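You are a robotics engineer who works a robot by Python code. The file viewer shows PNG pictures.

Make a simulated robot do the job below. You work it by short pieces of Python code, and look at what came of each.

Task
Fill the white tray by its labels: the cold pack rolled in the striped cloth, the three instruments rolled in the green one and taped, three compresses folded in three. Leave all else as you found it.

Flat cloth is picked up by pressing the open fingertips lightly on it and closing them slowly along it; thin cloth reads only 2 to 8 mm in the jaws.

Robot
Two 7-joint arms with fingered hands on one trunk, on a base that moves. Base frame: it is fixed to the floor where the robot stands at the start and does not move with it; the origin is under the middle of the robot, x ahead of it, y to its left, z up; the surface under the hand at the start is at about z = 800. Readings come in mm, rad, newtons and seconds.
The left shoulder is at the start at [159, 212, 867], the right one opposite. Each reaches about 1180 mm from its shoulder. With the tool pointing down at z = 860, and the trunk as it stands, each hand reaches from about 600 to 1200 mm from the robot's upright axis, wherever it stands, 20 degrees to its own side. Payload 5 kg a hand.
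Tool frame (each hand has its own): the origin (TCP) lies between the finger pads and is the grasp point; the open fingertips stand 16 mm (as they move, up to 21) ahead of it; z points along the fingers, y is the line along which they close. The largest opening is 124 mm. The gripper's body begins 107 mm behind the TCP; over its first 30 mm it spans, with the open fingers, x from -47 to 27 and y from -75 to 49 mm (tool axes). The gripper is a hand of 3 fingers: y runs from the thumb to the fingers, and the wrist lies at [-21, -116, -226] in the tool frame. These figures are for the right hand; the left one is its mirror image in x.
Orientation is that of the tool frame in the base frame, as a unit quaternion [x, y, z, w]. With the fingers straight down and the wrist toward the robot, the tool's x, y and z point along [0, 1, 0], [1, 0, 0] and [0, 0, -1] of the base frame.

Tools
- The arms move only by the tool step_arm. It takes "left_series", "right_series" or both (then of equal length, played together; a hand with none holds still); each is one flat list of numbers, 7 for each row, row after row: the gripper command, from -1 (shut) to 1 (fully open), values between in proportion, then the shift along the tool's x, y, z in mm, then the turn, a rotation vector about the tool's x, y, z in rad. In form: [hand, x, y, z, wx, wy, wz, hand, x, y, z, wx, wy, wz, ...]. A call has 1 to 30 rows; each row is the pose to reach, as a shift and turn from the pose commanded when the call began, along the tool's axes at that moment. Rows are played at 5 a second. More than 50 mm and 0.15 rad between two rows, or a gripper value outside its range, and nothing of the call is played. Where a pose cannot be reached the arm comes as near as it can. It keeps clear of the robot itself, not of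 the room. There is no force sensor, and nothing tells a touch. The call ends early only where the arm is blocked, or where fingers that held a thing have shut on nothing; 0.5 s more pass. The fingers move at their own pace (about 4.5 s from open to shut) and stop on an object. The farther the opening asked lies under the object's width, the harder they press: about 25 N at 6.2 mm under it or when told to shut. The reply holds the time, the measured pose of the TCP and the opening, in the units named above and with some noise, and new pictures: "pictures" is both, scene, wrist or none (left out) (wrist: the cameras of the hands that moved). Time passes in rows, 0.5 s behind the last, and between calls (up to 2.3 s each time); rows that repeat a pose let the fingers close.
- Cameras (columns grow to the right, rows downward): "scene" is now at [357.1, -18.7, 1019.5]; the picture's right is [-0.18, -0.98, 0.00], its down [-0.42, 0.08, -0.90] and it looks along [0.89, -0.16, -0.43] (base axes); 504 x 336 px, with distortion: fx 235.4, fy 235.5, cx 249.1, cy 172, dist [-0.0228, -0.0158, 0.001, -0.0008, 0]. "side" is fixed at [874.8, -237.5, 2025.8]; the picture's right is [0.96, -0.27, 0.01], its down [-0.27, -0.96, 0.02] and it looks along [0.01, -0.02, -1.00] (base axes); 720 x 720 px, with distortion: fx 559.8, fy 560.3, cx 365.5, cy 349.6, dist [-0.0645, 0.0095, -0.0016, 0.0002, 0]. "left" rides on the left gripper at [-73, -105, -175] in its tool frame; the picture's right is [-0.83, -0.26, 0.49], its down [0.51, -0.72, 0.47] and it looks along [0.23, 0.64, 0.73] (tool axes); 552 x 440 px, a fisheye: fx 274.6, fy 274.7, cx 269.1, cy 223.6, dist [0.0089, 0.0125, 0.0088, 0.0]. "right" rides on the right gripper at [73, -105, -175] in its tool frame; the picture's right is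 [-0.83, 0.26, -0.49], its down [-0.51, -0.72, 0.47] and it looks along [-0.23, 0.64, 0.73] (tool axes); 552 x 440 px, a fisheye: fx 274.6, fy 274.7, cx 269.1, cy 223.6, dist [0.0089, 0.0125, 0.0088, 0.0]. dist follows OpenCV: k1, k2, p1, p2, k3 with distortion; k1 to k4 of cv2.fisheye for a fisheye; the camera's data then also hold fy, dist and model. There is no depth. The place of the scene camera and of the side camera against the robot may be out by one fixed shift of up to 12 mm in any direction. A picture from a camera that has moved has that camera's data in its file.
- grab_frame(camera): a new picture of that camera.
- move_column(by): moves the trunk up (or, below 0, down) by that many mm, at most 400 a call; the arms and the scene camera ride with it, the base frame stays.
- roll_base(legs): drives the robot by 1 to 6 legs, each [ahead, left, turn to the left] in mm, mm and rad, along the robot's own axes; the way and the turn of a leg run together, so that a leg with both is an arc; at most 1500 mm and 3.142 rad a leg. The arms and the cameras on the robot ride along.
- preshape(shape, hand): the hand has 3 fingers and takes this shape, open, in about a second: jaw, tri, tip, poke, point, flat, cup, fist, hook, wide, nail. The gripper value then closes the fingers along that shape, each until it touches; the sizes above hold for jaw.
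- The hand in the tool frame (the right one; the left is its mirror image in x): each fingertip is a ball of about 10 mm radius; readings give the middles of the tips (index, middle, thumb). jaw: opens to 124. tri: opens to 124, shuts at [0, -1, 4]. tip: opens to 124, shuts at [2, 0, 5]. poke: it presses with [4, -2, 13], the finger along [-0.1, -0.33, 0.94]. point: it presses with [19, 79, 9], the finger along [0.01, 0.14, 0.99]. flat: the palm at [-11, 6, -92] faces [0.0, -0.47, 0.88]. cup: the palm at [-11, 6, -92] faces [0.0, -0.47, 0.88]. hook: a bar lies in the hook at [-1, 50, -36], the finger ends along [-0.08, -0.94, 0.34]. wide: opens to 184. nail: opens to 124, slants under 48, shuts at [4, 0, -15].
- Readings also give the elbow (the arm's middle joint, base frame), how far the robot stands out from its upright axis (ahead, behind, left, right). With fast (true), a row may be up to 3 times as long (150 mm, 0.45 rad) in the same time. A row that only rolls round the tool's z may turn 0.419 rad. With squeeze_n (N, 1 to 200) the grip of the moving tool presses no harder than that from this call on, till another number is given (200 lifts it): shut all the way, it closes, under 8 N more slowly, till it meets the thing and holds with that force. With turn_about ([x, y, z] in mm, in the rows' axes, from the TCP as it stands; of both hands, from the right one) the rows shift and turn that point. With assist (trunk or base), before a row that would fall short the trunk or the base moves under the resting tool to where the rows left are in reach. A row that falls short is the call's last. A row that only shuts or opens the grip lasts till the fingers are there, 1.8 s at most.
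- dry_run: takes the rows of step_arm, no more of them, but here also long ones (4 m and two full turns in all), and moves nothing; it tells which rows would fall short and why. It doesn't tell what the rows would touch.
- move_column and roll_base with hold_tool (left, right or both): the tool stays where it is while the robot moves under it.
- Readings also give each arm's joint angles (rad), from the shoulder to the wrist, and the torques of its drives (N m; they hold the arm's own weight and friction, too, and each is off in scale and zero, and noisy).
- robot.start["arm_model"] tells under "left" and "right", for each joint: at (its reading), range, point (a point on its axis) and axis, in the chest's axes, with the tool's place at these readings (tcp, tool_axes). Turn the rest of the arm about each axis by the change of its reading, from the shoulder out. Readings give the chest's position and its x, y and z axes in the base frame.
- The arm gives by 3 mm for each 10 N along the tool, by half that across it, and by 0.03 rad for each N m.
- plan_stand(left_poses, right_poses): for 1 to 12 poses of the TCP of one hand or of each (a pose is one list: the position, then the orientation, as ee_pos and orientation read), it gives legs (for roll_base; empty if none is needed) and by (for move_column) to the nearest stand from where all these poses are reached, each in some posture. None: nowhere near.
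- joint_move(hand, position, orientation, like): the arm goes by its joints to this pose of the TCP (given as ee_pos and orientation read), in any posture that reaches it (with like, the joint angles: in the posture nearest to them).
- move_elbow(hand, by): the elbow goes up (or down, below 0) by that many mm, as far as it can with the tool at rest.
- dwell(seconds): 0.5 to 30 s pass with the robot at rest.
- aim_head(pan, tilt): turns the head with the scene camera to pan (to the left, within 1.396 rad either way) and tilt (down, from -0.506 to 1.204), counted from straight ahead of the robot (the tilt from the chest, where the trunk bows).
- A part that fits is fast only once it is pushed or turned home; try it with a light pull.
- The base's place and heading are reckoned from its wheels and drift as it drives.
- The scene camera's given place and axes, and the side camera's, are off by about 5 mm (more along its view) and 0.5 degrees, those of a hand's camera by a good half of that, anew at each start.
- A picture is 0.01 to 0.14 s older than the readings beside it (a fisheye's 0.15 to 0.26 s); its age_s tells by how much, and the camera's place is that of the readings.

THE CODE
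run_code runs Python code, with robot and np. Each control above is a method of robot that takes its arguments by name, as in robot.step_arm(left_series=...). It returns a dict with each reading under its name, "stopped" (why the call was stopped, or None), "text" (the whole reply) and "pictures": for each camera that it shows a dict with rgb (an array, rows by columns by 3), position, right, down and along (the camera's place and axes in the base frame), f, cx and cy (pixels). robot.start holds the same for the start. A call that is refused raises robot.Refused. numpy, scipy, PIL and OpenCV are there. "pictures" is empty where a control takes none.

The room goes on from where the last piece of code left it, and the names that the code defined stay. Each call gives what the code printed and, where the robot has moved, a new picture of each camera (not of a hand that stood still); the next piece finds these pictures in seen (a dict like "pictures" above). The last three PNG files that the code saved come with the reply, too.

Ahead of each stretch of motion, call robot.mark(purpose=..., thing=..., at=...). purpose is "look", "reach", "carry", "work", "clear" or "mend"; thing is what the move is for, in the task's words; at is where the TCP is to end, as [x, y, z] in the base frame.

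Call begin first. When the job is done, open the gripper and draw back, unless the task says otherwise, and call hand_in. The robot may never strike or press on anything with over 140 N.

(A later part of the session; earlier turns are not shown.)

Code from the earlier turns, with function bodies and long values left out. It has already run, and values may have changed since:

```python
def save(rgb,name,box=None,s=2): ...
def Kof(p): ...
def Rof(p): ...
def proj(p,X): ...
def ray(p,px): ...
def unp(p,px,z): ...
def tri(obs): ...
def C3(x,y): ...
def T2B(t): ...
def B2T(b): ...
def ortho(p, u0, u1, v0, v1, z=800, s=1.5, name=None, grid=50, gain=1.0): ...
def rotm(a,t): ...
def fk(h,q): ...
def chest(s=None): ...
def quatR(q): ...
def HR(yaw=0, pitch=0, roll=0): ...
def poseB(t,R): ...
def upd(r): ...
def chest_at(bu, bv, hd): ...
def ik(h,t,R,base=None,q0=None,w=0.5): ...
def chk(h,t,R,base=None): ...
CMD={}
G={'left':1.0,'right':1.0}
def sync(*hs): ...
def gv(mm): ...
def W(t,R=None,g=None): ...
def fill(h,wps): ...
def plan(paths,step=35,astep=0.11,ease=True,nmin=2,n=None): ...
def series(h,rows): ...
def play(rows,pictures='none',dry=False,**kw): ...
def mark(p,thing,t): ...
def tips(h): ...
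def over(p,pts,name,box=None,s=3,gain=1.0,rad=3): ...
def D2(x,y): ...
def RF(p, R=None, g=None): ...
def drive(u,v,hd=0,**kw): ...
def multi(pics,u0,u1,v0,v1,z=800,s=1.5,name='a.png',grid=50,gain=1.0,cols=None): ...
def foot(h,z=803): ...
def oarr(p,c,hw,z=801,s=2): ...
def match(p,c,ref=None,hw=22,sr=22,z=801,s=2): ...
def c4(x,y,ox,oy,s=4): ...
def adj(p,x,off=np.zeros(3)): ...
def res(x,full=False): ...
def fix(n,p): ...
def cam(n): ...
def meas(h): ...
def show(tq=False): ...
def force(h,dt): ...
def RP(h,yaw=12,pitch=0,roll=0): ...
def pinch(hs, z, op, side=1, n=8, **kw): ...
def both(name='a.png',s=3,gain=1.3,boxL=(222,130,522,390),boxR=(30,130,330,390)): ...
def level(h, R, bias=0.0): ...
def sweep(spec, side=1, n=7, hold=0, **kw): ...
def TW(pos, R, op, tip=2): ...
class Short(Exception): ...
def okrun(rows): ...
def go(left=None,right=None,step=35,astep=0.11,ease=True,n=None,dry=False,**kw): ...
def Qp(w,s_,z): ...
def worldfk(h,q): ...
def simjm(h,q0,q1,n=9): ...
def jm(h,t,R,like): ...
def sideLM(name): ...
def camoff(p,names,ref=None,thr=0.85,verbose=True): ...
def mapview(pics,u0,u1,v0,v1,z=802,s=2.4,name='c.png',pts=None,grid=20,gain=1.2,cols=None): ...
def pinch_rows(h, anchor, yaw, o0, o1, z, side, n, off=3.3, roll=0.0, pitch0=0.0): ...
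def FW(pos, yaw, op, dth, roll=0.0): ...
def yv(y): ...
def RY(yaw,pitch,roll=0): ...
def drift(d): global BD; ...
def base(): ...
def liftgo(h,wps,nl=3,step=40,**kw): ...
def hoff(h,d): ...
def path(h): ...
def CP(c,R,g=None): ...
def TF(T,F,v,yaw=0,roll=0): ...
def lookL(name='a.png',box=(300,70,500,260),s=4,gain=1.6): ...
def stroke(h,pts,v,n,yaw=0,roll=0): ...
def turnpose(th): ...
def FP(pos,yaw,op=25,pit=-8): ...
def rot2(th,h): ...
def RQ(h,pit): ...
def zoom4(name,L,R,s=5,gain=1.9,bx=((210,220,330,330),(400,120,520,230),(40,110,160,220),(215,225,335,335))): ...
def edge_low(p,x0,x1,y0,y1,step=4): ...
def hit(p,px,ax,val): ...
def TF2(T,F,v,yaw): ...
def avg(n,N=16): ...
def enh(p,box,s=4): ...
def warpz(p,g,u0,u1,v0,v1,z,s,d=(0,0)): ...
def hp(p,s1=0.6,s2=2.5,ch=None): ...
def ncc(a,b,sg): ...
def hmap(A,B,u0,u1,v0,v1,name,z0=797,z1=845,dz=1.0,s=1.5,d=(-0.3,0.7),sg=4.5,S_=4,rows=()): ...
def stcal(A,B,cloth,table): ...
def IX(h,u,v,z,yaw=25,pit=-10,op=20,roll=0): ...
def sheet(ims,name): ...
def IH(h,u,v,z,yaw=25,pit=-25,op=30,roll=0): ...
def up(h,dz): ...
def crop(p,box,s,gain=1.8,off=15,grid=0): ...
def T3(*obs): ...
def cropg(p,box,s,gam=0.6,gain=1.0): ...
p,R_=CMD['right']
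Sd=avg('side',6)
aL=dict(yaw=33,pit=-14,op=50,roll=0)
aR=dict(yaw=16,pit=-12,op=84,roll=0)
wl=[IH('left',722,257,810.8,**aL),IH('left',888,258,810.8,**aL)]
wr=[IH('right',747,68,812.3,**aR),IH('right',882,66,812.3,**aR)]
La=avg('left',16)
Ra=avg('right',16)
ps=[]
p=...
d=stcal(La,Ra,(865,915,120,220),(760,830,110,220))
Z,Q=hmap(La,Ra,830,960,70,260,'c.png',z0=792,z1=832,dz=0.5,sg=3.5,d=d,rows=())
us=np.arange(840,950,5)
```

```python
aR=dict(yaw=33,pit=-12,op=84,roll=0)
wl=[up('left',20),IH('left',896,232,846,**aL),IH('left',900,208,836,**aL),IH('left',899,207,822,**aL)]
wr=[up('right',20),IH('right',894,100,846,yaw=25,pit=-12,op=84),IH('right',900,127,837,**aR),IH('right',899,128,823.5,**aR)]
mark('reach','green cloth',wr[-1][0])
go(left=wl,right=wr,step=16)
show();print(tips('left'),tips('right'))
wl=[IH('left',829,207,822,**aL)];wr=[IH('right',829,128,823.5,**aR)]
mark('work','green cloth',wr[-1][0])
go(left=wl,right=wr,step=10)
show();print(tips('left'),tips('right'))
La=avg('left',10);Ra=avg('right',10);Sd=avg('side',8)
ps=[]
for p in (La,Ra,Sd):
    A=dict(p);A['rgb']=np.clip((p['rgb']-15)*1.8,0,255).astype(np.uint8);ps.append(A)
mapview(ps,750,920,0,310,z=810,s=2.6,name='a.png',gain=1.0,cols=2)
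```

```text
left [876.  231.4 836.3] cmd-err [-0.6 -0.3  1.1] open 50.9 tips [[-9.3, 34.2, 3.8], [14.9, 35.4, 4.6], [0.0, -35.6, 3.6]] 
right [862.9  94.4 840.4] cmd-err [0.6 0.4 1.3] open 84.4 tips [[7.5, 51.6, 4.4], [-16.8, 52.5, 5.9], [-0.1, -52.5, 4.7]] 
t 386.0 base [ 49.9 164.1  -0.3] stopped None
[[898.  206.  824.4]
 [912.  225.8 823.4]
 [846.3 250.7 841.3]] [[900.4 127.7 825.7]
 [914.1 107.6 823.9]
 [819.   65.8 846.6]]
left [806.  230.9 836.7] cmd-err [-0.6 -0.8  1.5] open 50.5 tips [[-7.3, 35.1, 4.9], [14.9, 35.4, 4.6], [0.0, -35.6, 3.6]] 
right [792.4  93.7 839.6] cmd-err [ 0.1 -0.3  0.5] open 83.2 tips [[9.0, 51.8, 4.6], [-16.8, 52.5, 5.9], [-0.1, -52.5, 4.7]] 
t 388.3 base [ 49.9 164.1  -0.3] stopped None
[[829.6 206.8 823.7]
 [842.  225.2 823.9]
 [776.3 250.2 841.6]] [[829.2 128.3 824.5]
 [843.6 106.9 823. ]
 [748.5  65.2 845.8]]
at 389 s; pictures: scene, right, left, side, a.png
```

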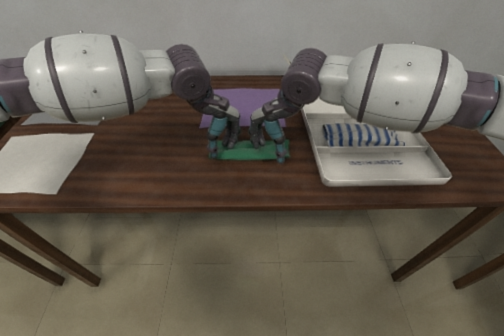

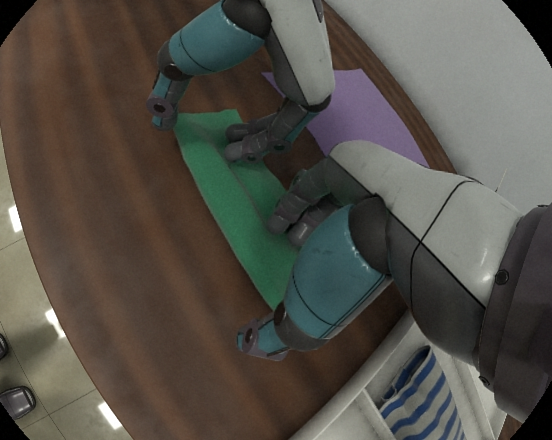

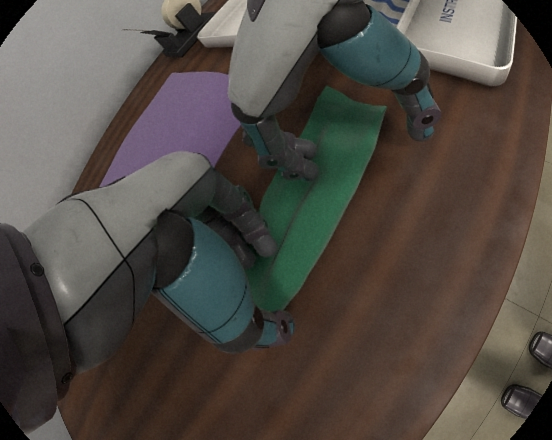

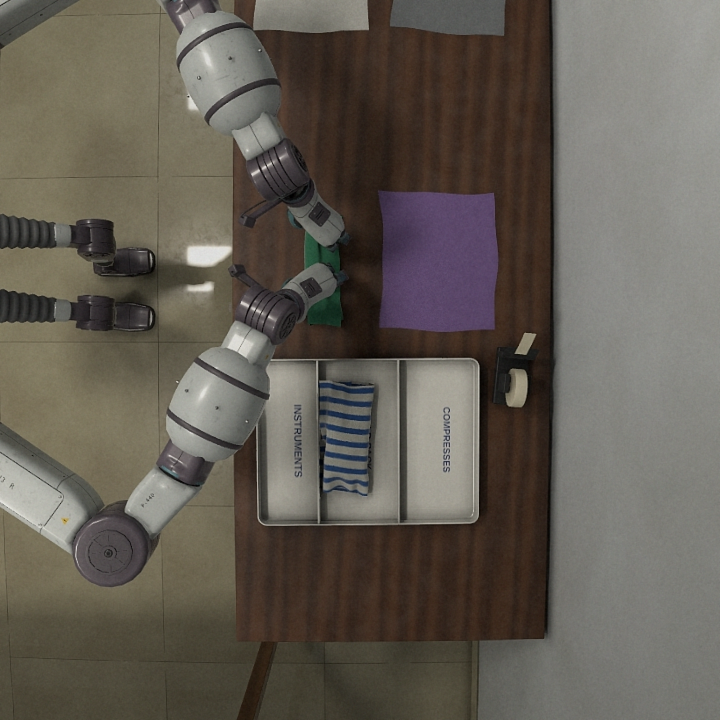

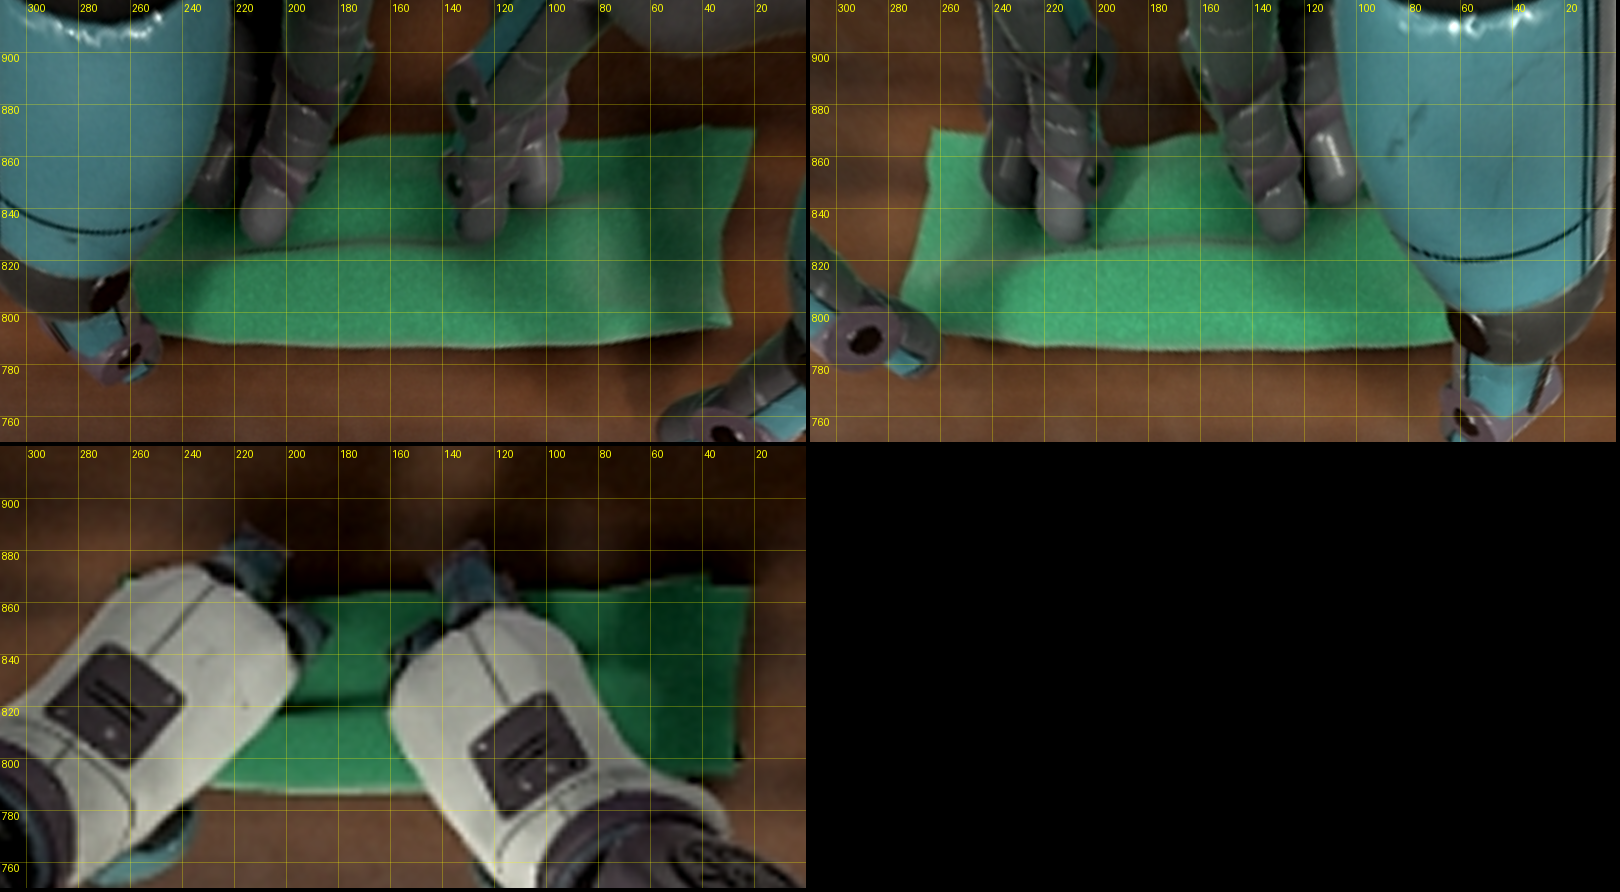

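```python
La=avg('left',24);Ra=avg('right',24)
d=stcal(La,Ra,(795,820,130,210),(700,770,110,220))
Z,Q=hmap(La,Ra,770,890,70,260,'c.png',z0=792,z1=840,dz=0.5,sg=3,d=d,rows=())
us=np.arange(780,880,5);print('u  ',' '.join('%3d'%u for u in us))
for v in (230,220,200,190,180,170,160,150,140,120,110,100):
    print('%3d'%v,' '.join(('%3d'%round(Z[int((890-u)*1.5),int((260-v)*1.5)]-799) if Q[int((890-u)*1.5),int((260-v)*1.5)]>.4 else '  .') for u in us))
sheet([crop(La,(235,70,400,330),3.8,2.0),crop(Ra,(150,90,320,330),4.1,2.2)],'b.png')
```

```text
du (np.float32(0.82394695), np.float64(-0.5)) dv (np.float32(0.9109081), np.float64(-1.0))
u   775 780 785 790 795 800 805 810 815 820 825 830 835 840 845 850 855 860 865 870 875 880 885
u   780 785 790 795 800 805 810 815 820 825 830 835 840 845 850 855 860 865 870 875
230  21   8  -2  -2  20  22  20  18   .   .   .   .  40  40  39   .  11  -7  40  40
220  14   4   4   3  20  22  22  20  14  25  24   .   .  35  34  32  28  28   8   6
200  11   3   2  -1  22  22  23  24  25  26  32   .  40   .  37   .   .  14   .   .
190  10   4   2  -6  22  23  24  23  20  16  16  37  38   .  10   9   .   .  -3  -7
180   9   4   3  -4  22  22  23  22  21  16  16  16  16  16  24  18  13  14  12   9
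170   8   4   4   0  21  22  22  23  22  16  15  18  18  18  18  17  15  14  12   6
160  10   4   4   0  21  22  22  22  22  18  16  14  18  18  30  24  19  18  15   9
150  -2   2   2  18  20  20  21  22  21  17  14  12  32  32  31   .   .  30   .   .
140  10   4   3  18  20  20  20  20  19  14   9   6   2   .   .  13   .   .   2  -3
120  10   7   6   0  18  18  18  17  28  24  22  25  40   .  37   .   .   .   .   .
110  14   6   5  16  18  18  18  18  18  30  29  28  28  26  27   .   0  -4  27  26
100  14   7   6   2  18  19  18  40  22  30  26  24   .   .   .   .   .   .  -7   .
at 389 s; pictures: c.png, b.png
```

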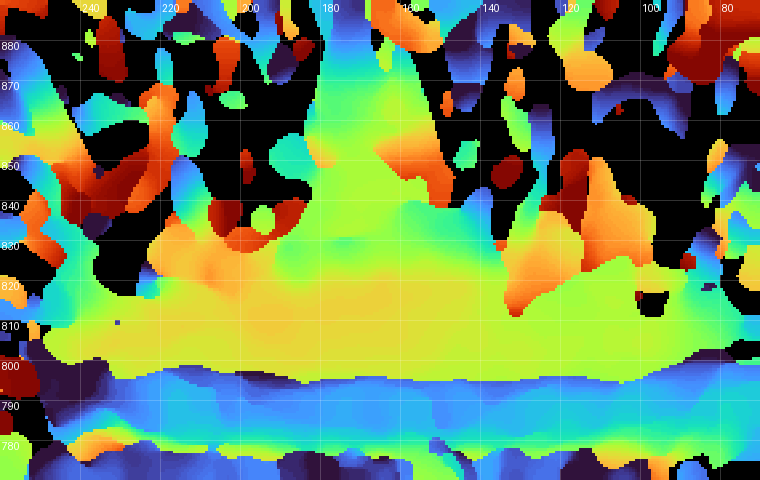

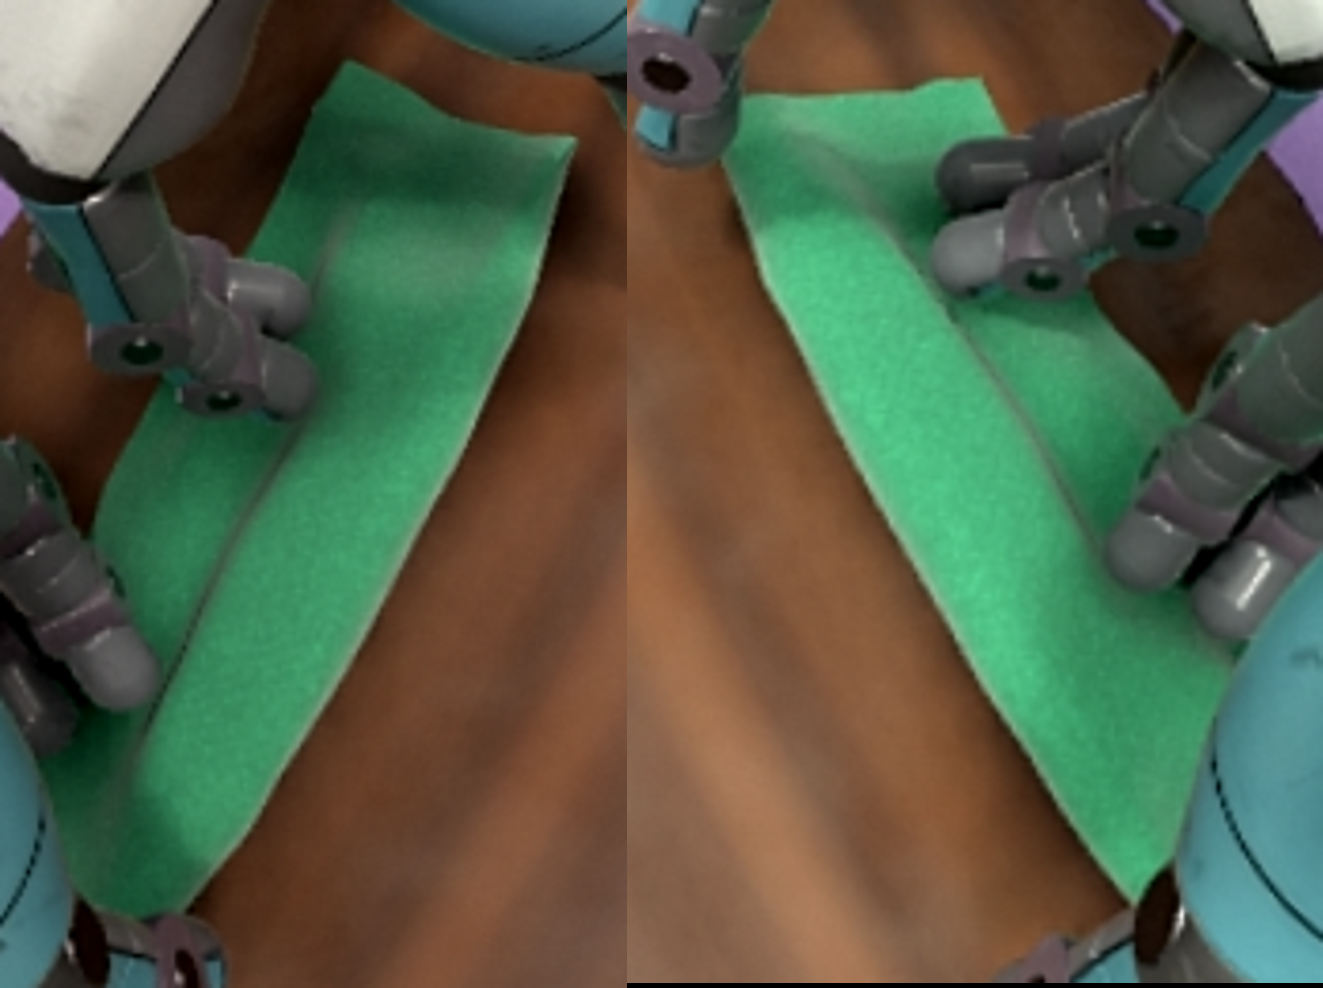

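```python
wl=[IH('left',821,207,826.5,**aL),IH('left',810,207,828.5,**aL),IH('left',774,207,827.5,**aL)]
wr=[IH('right',821,128,826.5,**aR),IH('right',810,128,828,**aR),IH('right',774,128,827,**aR)]
mark('work','green cloth',wr[-1][0])
go(left=wl,right=wr,step=8)
show();print(tips('left'),tips('right'))
La=avg('left',16);Ra=avg('right',16);Sd=avg('side',8)
ps=[]
for p in (La,Ra,Sd):
    A=dict(p);A['rgb']=np.clip((p['rgb']-15)*1.8,0,255).astype(np.uint8);ps.append(A)
mapview(ps,710,880,0,310,z=812,s=2.6,name='a.png',gain=1.0,cols=2)
sheet([crop(La,(235,70,400,330),3.8,2.0),crop(Ra,(150,90,320,330),4.1,2.2)],'b.png')
```

```text
left [750.4 231.8 841.1] cmd-err [-1.2  0.1  0.4] open 50.5 tips [[-7.3, 35.1, 4.9], [14.9, 35.4, 4.6], [0.0, -35.6, 3.6]] 
right [737.2  94.1 842.7] cmd-err [-0.1  0.1  0.1] open 83.2 tips [[9.0, 51.8, 4.6], [-14.7, 50.8, 5.2], [-0.1, -52.5, 4.7]] 
t 391.7 base [ 49.9 164.1  -0.3] stopped None
[[774.  207.8 828. ]
 [786.4 226.2 828.2]
 [720.7 251.1 846.1]] [[774.1 128.6 827.5]
 [786.  108.  827.1]
 [693.2  65.7 849. ]]
at 392 s; pictures: scene, right, left, side, a.png, b.png
```

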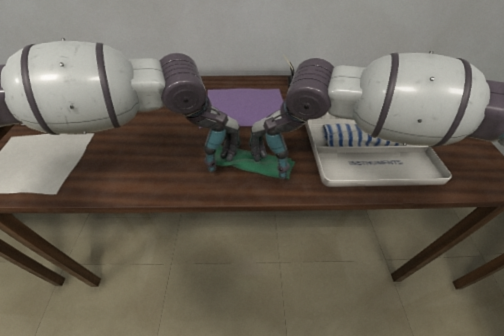

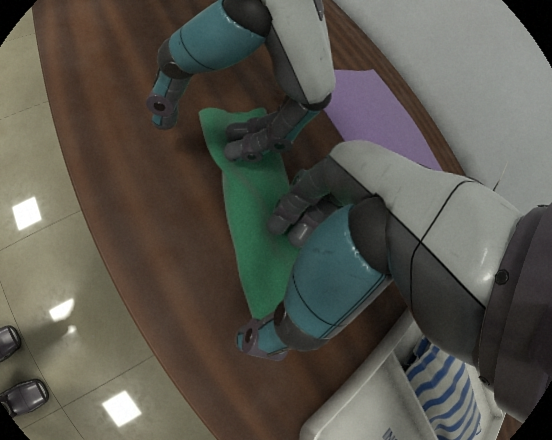

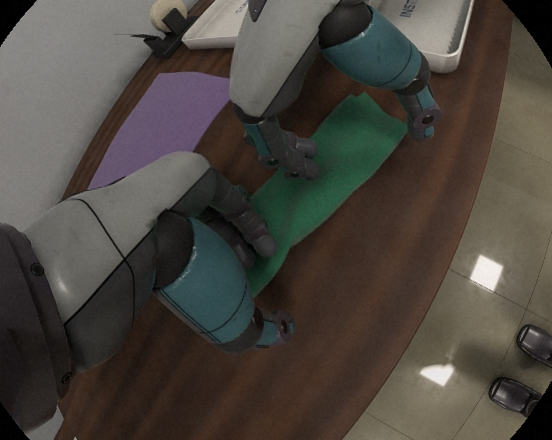

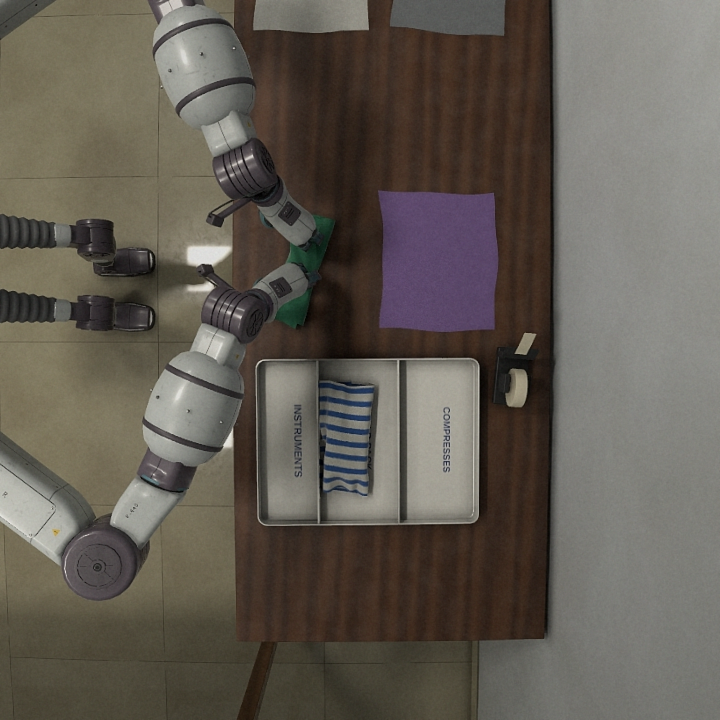

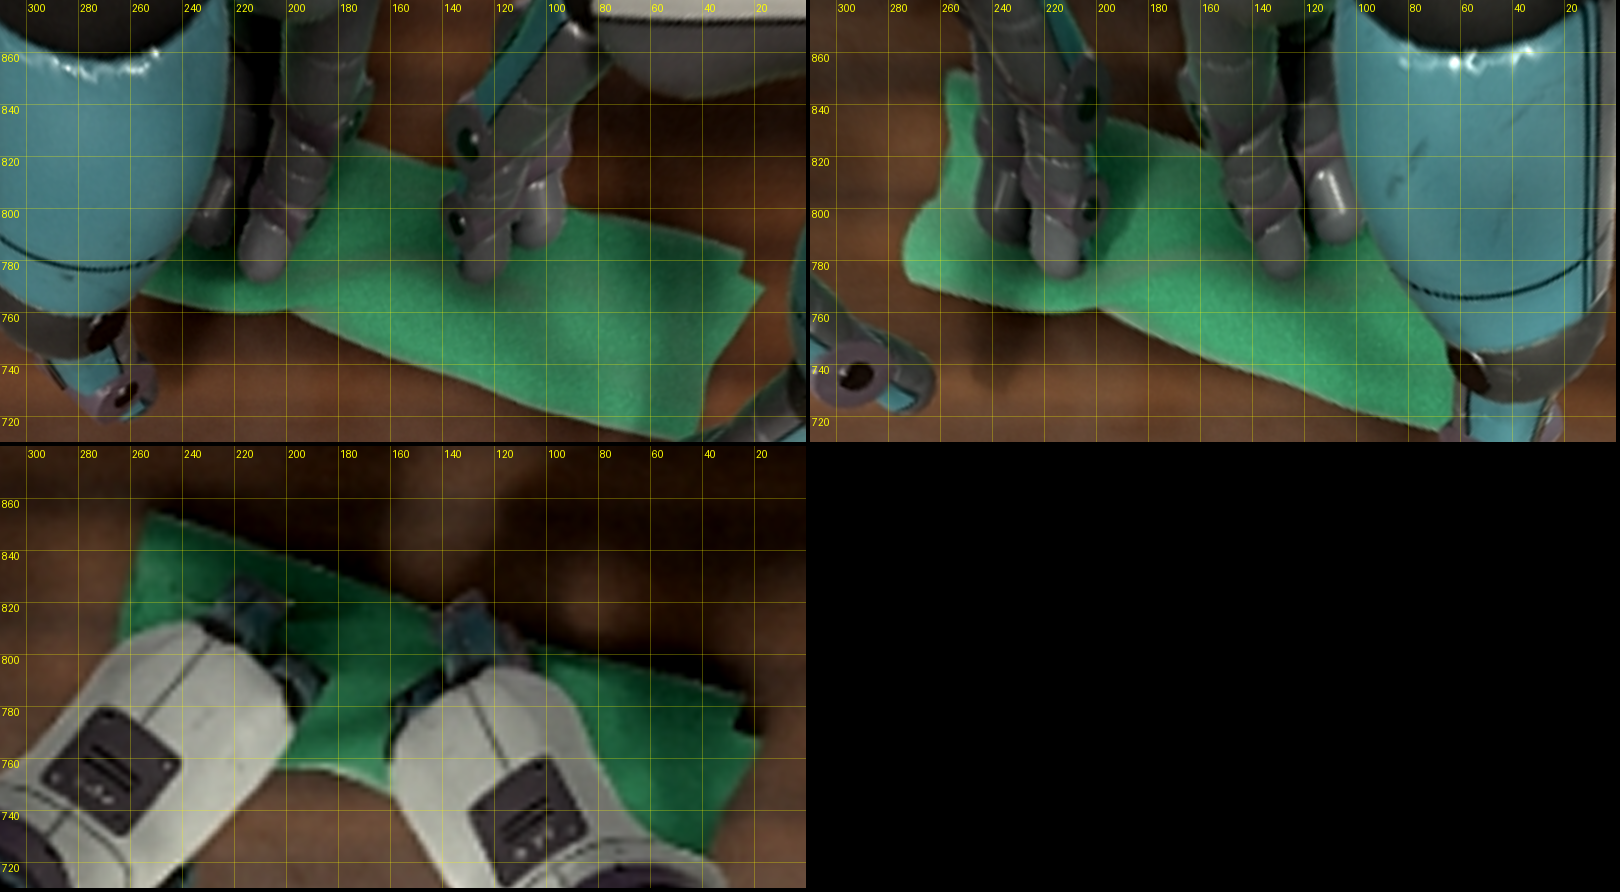

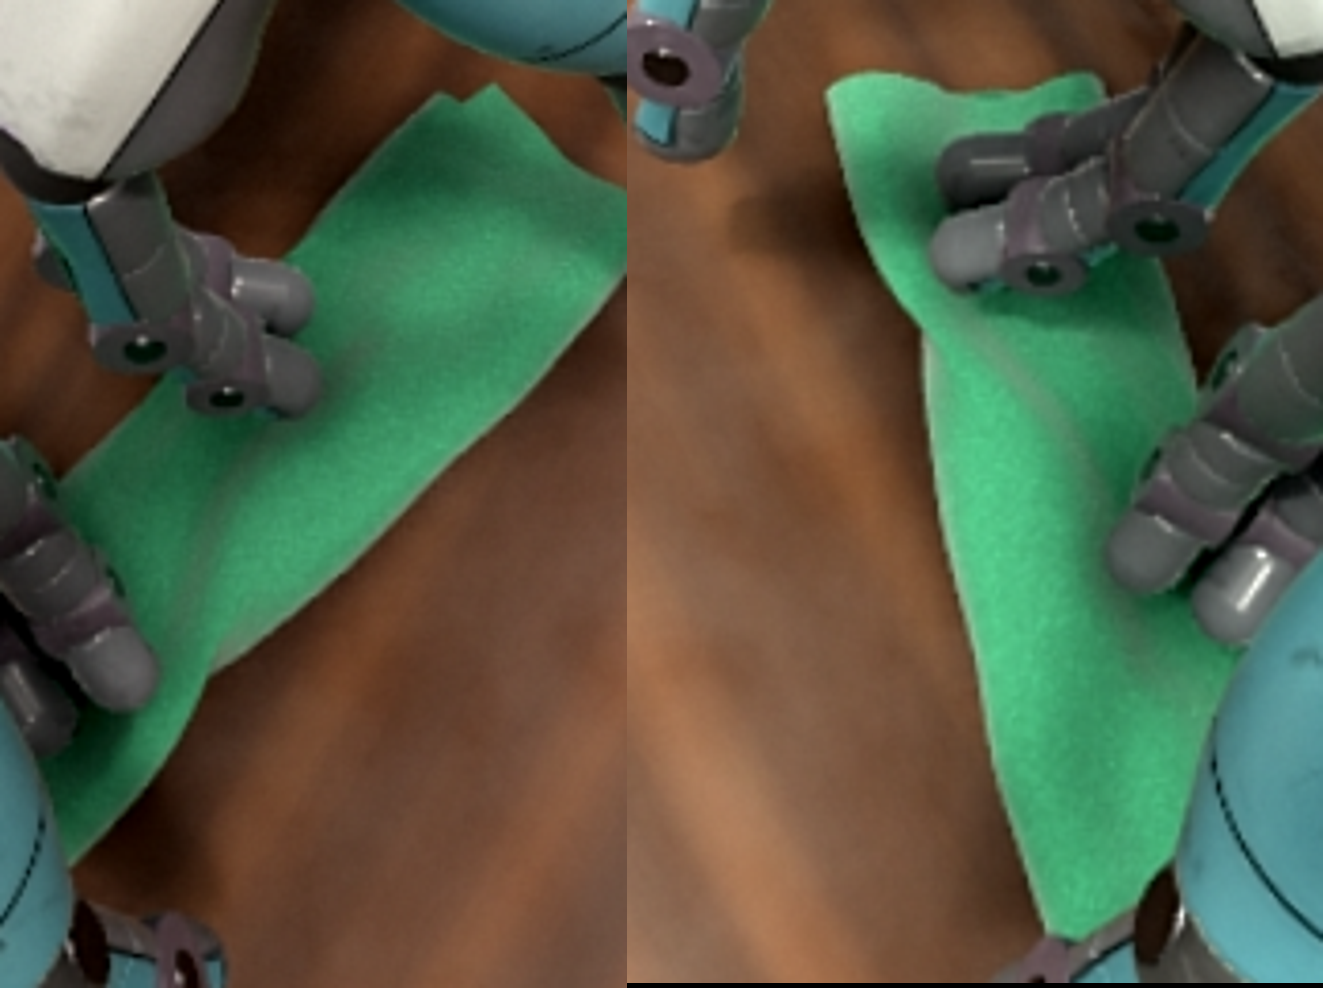

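```python
pl,Rl=CMD['left'];pr,Rr_=CMD['right']
wl=[up('left',14),W(pl+[12,22,45],Rl,G['left'])]
wr=[up('right',14),W(pr+[12,-22,45],Rr_,G['right'])]
mark('clear','green cloth',wr[-1][0])
go(left=wl,right=wr,step=14)
La=avg('left',24);Ra=avg('right',24);Sd=avg('side',12)
ps=[]
for p in (La,Ra,Sd):
    A=dict(p);A['rgb']=np.clip((p['rgb']-15)*1.8,0,255).astype(np.uint8);ps.append(A)
mapview(ps,700,880,0,310,z=814,s=2.6,name='a.png',gain=1.0,cols=2)
d=stcal(La,Ra,(765,800,110,200),(650,720,130,240))
Z,Q=hmap(La,Ra,710,870,40,270,'c.png',z0=792,z1=840,dz=0.5,sg=3.5,d=d,rows=())
us=np.arange(720,860,5);print('u  ',' '.join('%3d'%u for u in us))
for v in (240,220,200,190,180,170,160,150,140,120,100,80):
    print('%3d'%v,' '.join(('%3d'%round(Z[int((870-u)*1.5),int((270-v)*1.5)]-799) if Q[int((870-u)*1.5),int((270-v)*1.5)]>.4 else '  .') for u in us))
sheet([crop(La,(235,70,420,330),3.8,2.0),crop(Ra,(130,110,320,350),4.1,2.2)],'b.png')
```

```text
du (np.float32(0.6683605), np.float64(-1.0)) dv (np.float32(0.9241469), np.float64(-0.75))
u   715 720 725 730 735 740 745 750 755 760 765 770 775 780 785 790 795 800 805 810 815 820 825 830 835 840 845 850 855 860 865
u   720 725 730 735 740 745 750 755 760 765 770 775 780 785 790 795 800 805 810 815 820 825 830 835 840 845 850 855
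240  -4  -1  23  -2  -2  -6   0  19  18  15  11  -6  14  14  14  24  22  19   .   .   .  -6   .   .   .  37   .   .
220   0   0  -1  -4   2  40  40  23  15  15  -7  17  16  16  16  16  16  39   .   .   .   .   .   .  10   3  -2  -7
200  -1  29  27   0  -5  24  20  18  18  18  18  17  16  16  17  18  17  16  18  18  14  12  12  13  11  -7   0  30
190   0   0   0  -3  28  18  16  15  18  18  18  18  18  17  17  17  16  14  38  22  22  20  12  13   9   5   2  -1
180  -1   0   0   0  22  19  16  14   0  18  10  10  18  18  18  18   .  40  36  28  22  12  13  13  10   6   4   2
170  10  38  -2  -4  14  14  15   7  18  19  18  18  18  18  18  18  18  36  32  25  19  14  12   8   6   2   0   4
160  -2  24  24  14  14  14  16  18  19  20  19  18  18  18  18  18  18  30  25  18  14  11   8   4   0  19  12   8
150  36  24  18  15  15  16  18  20  20  19  19  18  16  17  18  18  18  18  16  15  14  12   8  38  40  36  29  22
140   2  17  14  14  14  19  20  20  20  20  19  18  16  18  18  18  17  16  16  14  12   9   5   0  -4  -4  -4  -7
120  16  10  10  16  18  20  20  21  20  19   .  16  14  14  14  16  18  16  14   9   4   2   2  -2  -4  -6  20  12
100  19  15  15  18  18  18  18  19  19  19  18  16  14  40  13  14  14  10   5  -1  -6   .   1  -5  -7   .  -1   .
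 80  14  14  16  17  16  16  17  18  18  16  16  14  40  31  14  14  13   0  -5  -7  -7   .   .   .  18  10   .   .
at 394 s; pictures: scene, right, left, side, a.png, c.png, b.png
```

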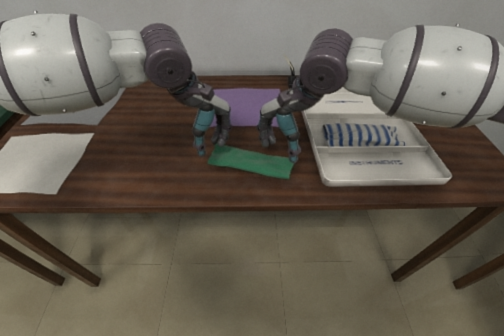

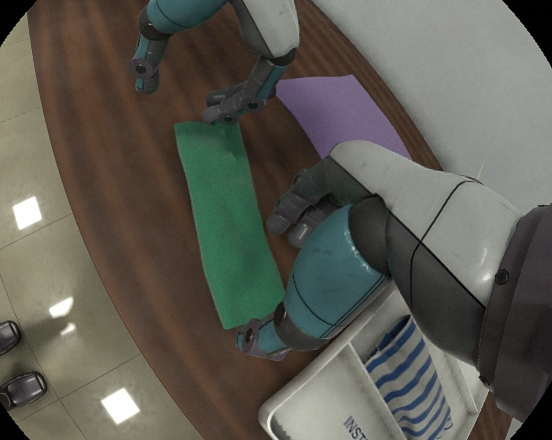

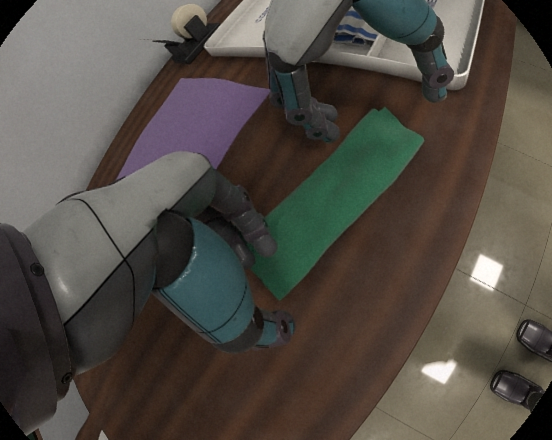

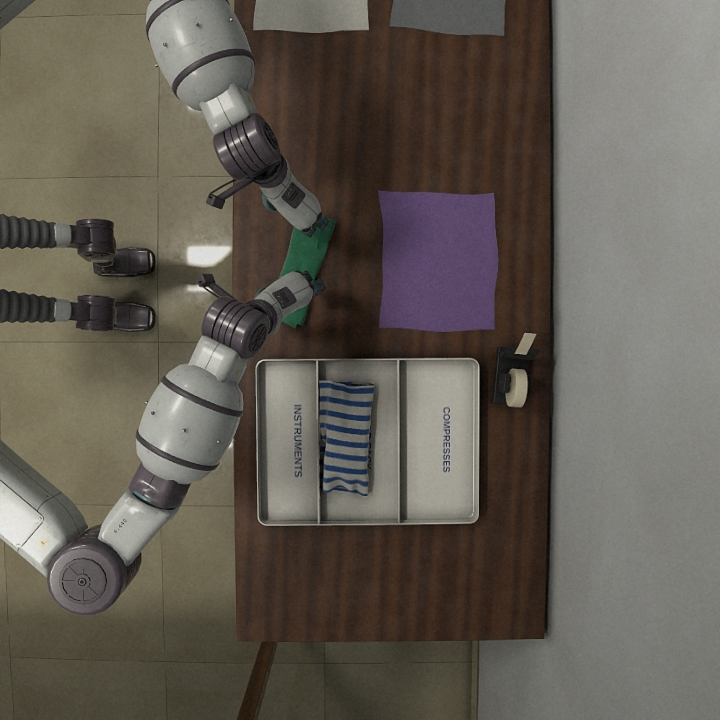

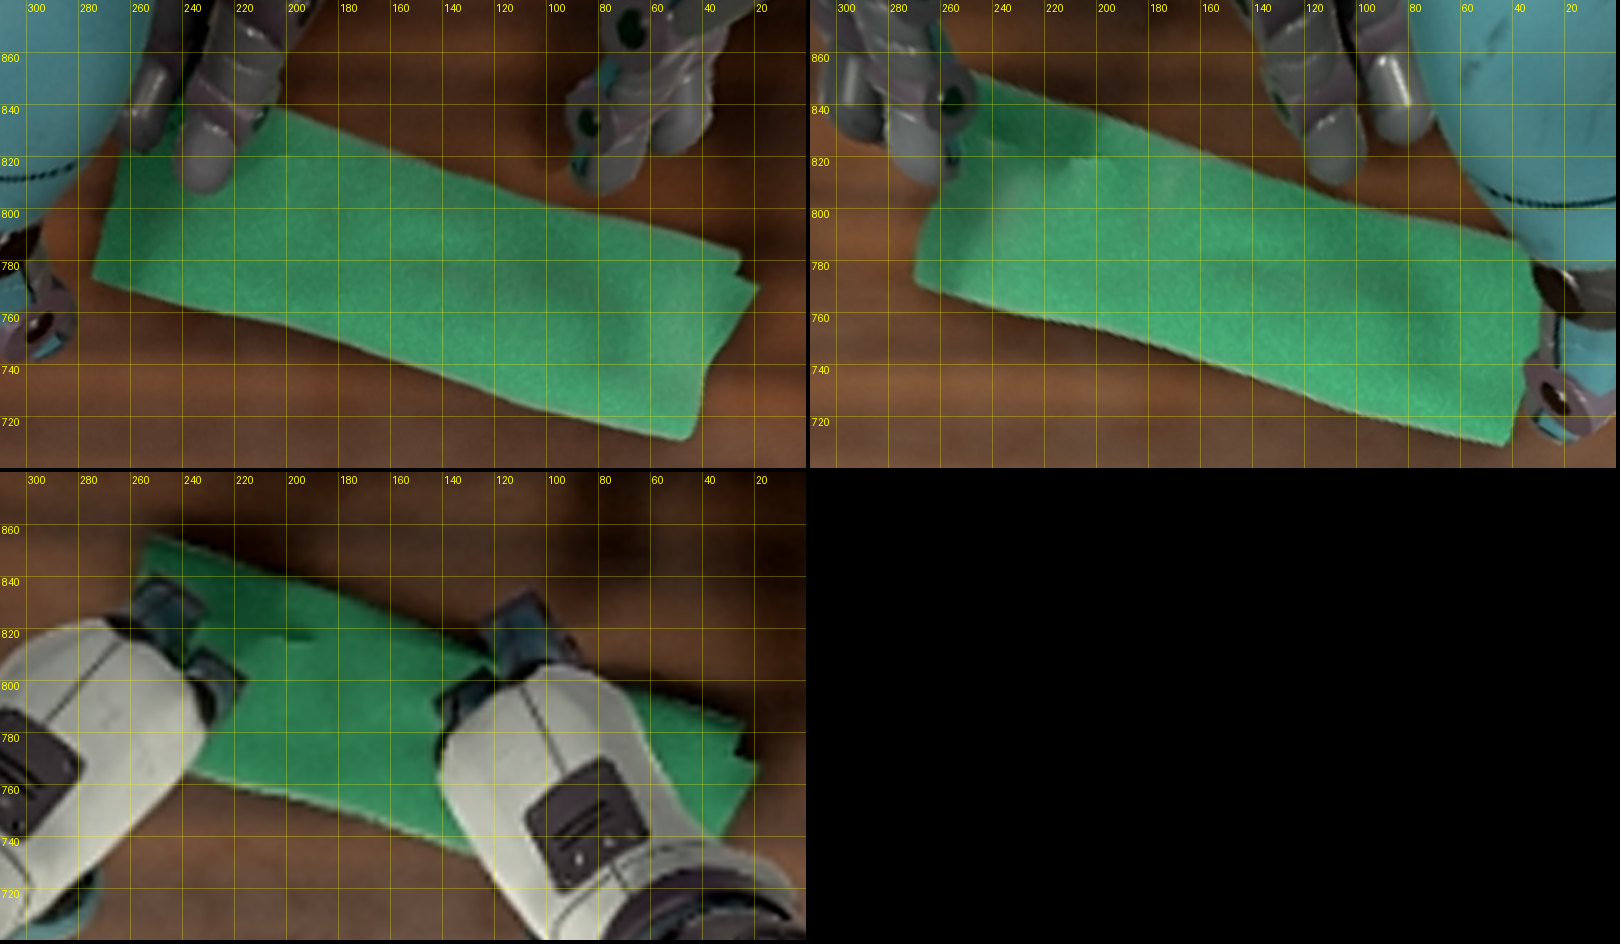

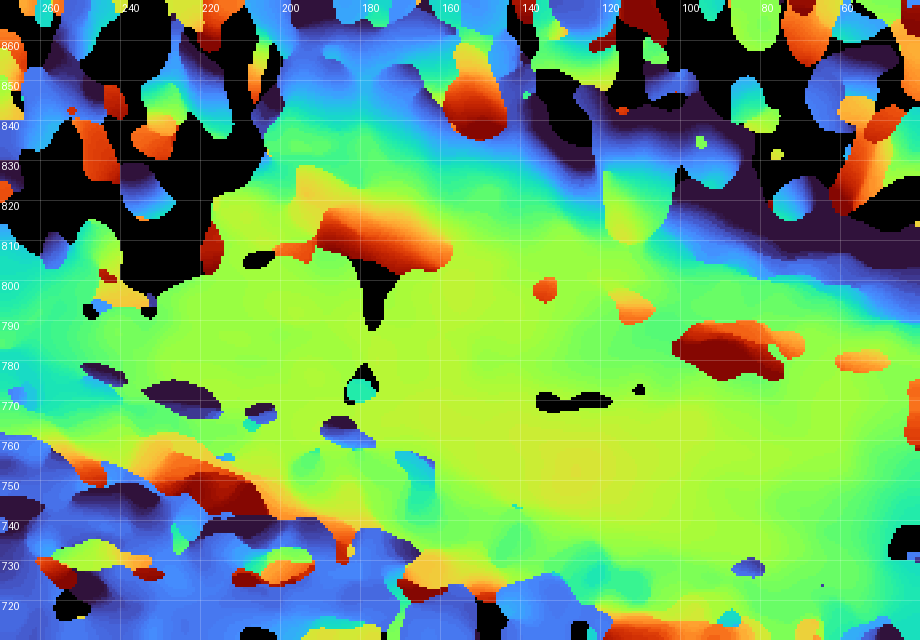

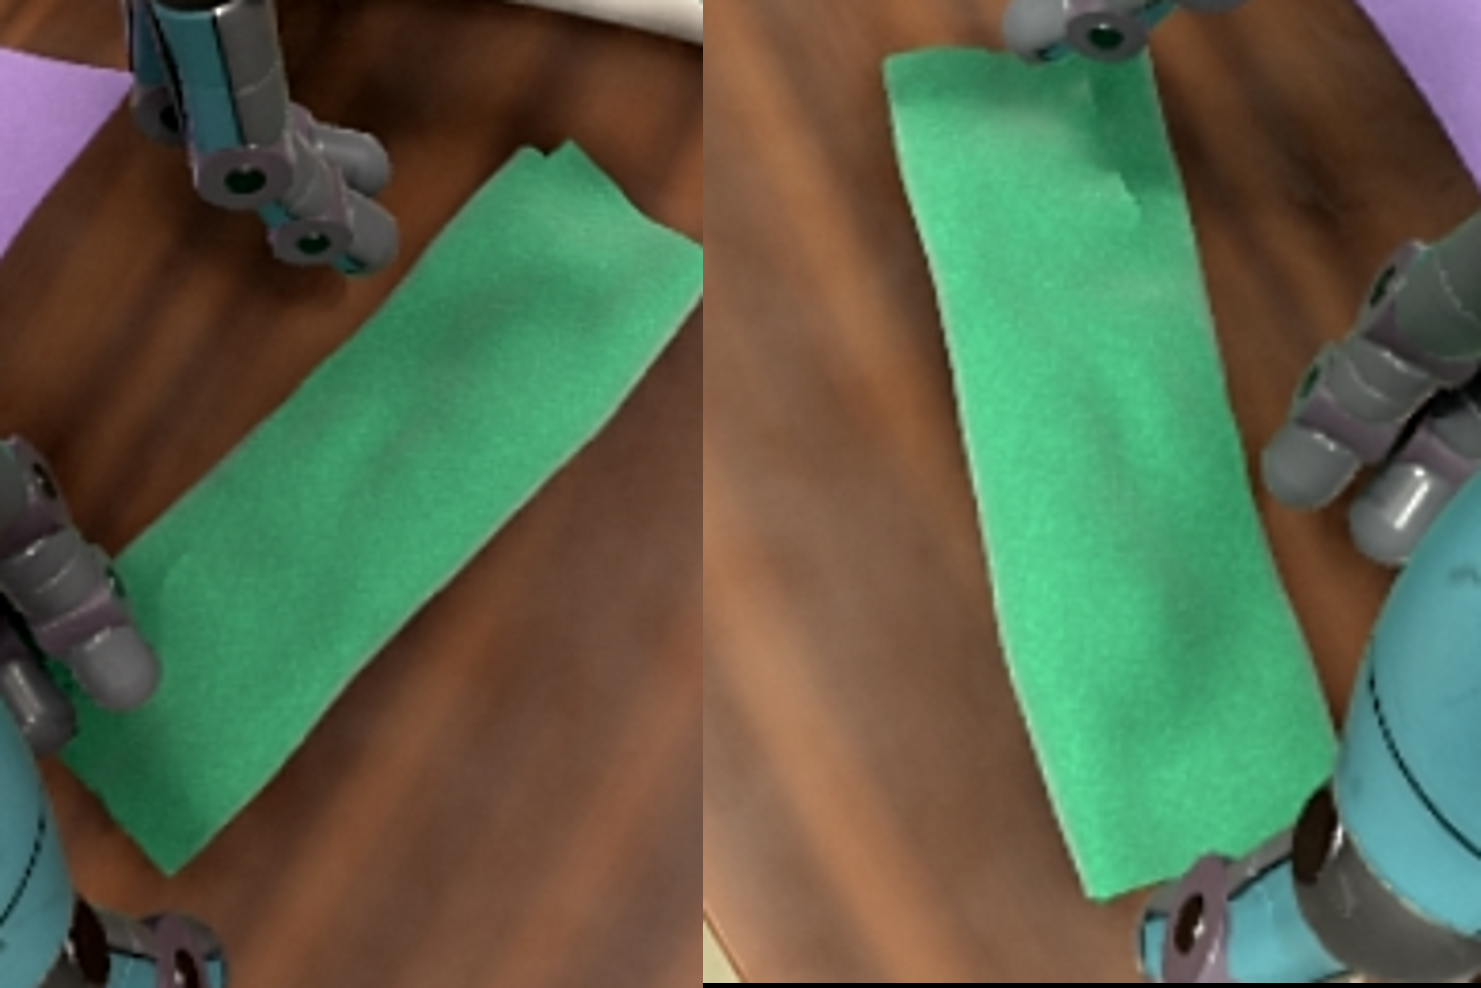

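```python
Sc=avg('scene',16);Sd=avg('side',24)
sheet([crop(Sd,(485,320,555,415),9,1.8,5,10),crop(La,(130,0,230,80),9,1.6,5,10)],'a.png')
sheet([crop(Sc,(270,45,335,100),12,1.5,5,10),crop(Ra,(450,140,520,200),11,1.4,5,10)],'b.png')
print(B2T(La['position']),B2T(Ra['position']),B2T(Sc['position']),B2T(Sd['position']))
```

```text
[ 673.7  223.3 1084.9] [ 654.3   97.  1081.3] [ 295.2  154.9 1308.6] [ 902.2    0.4 2032.5]
at 394 s; pictures: a.png, b.png
```

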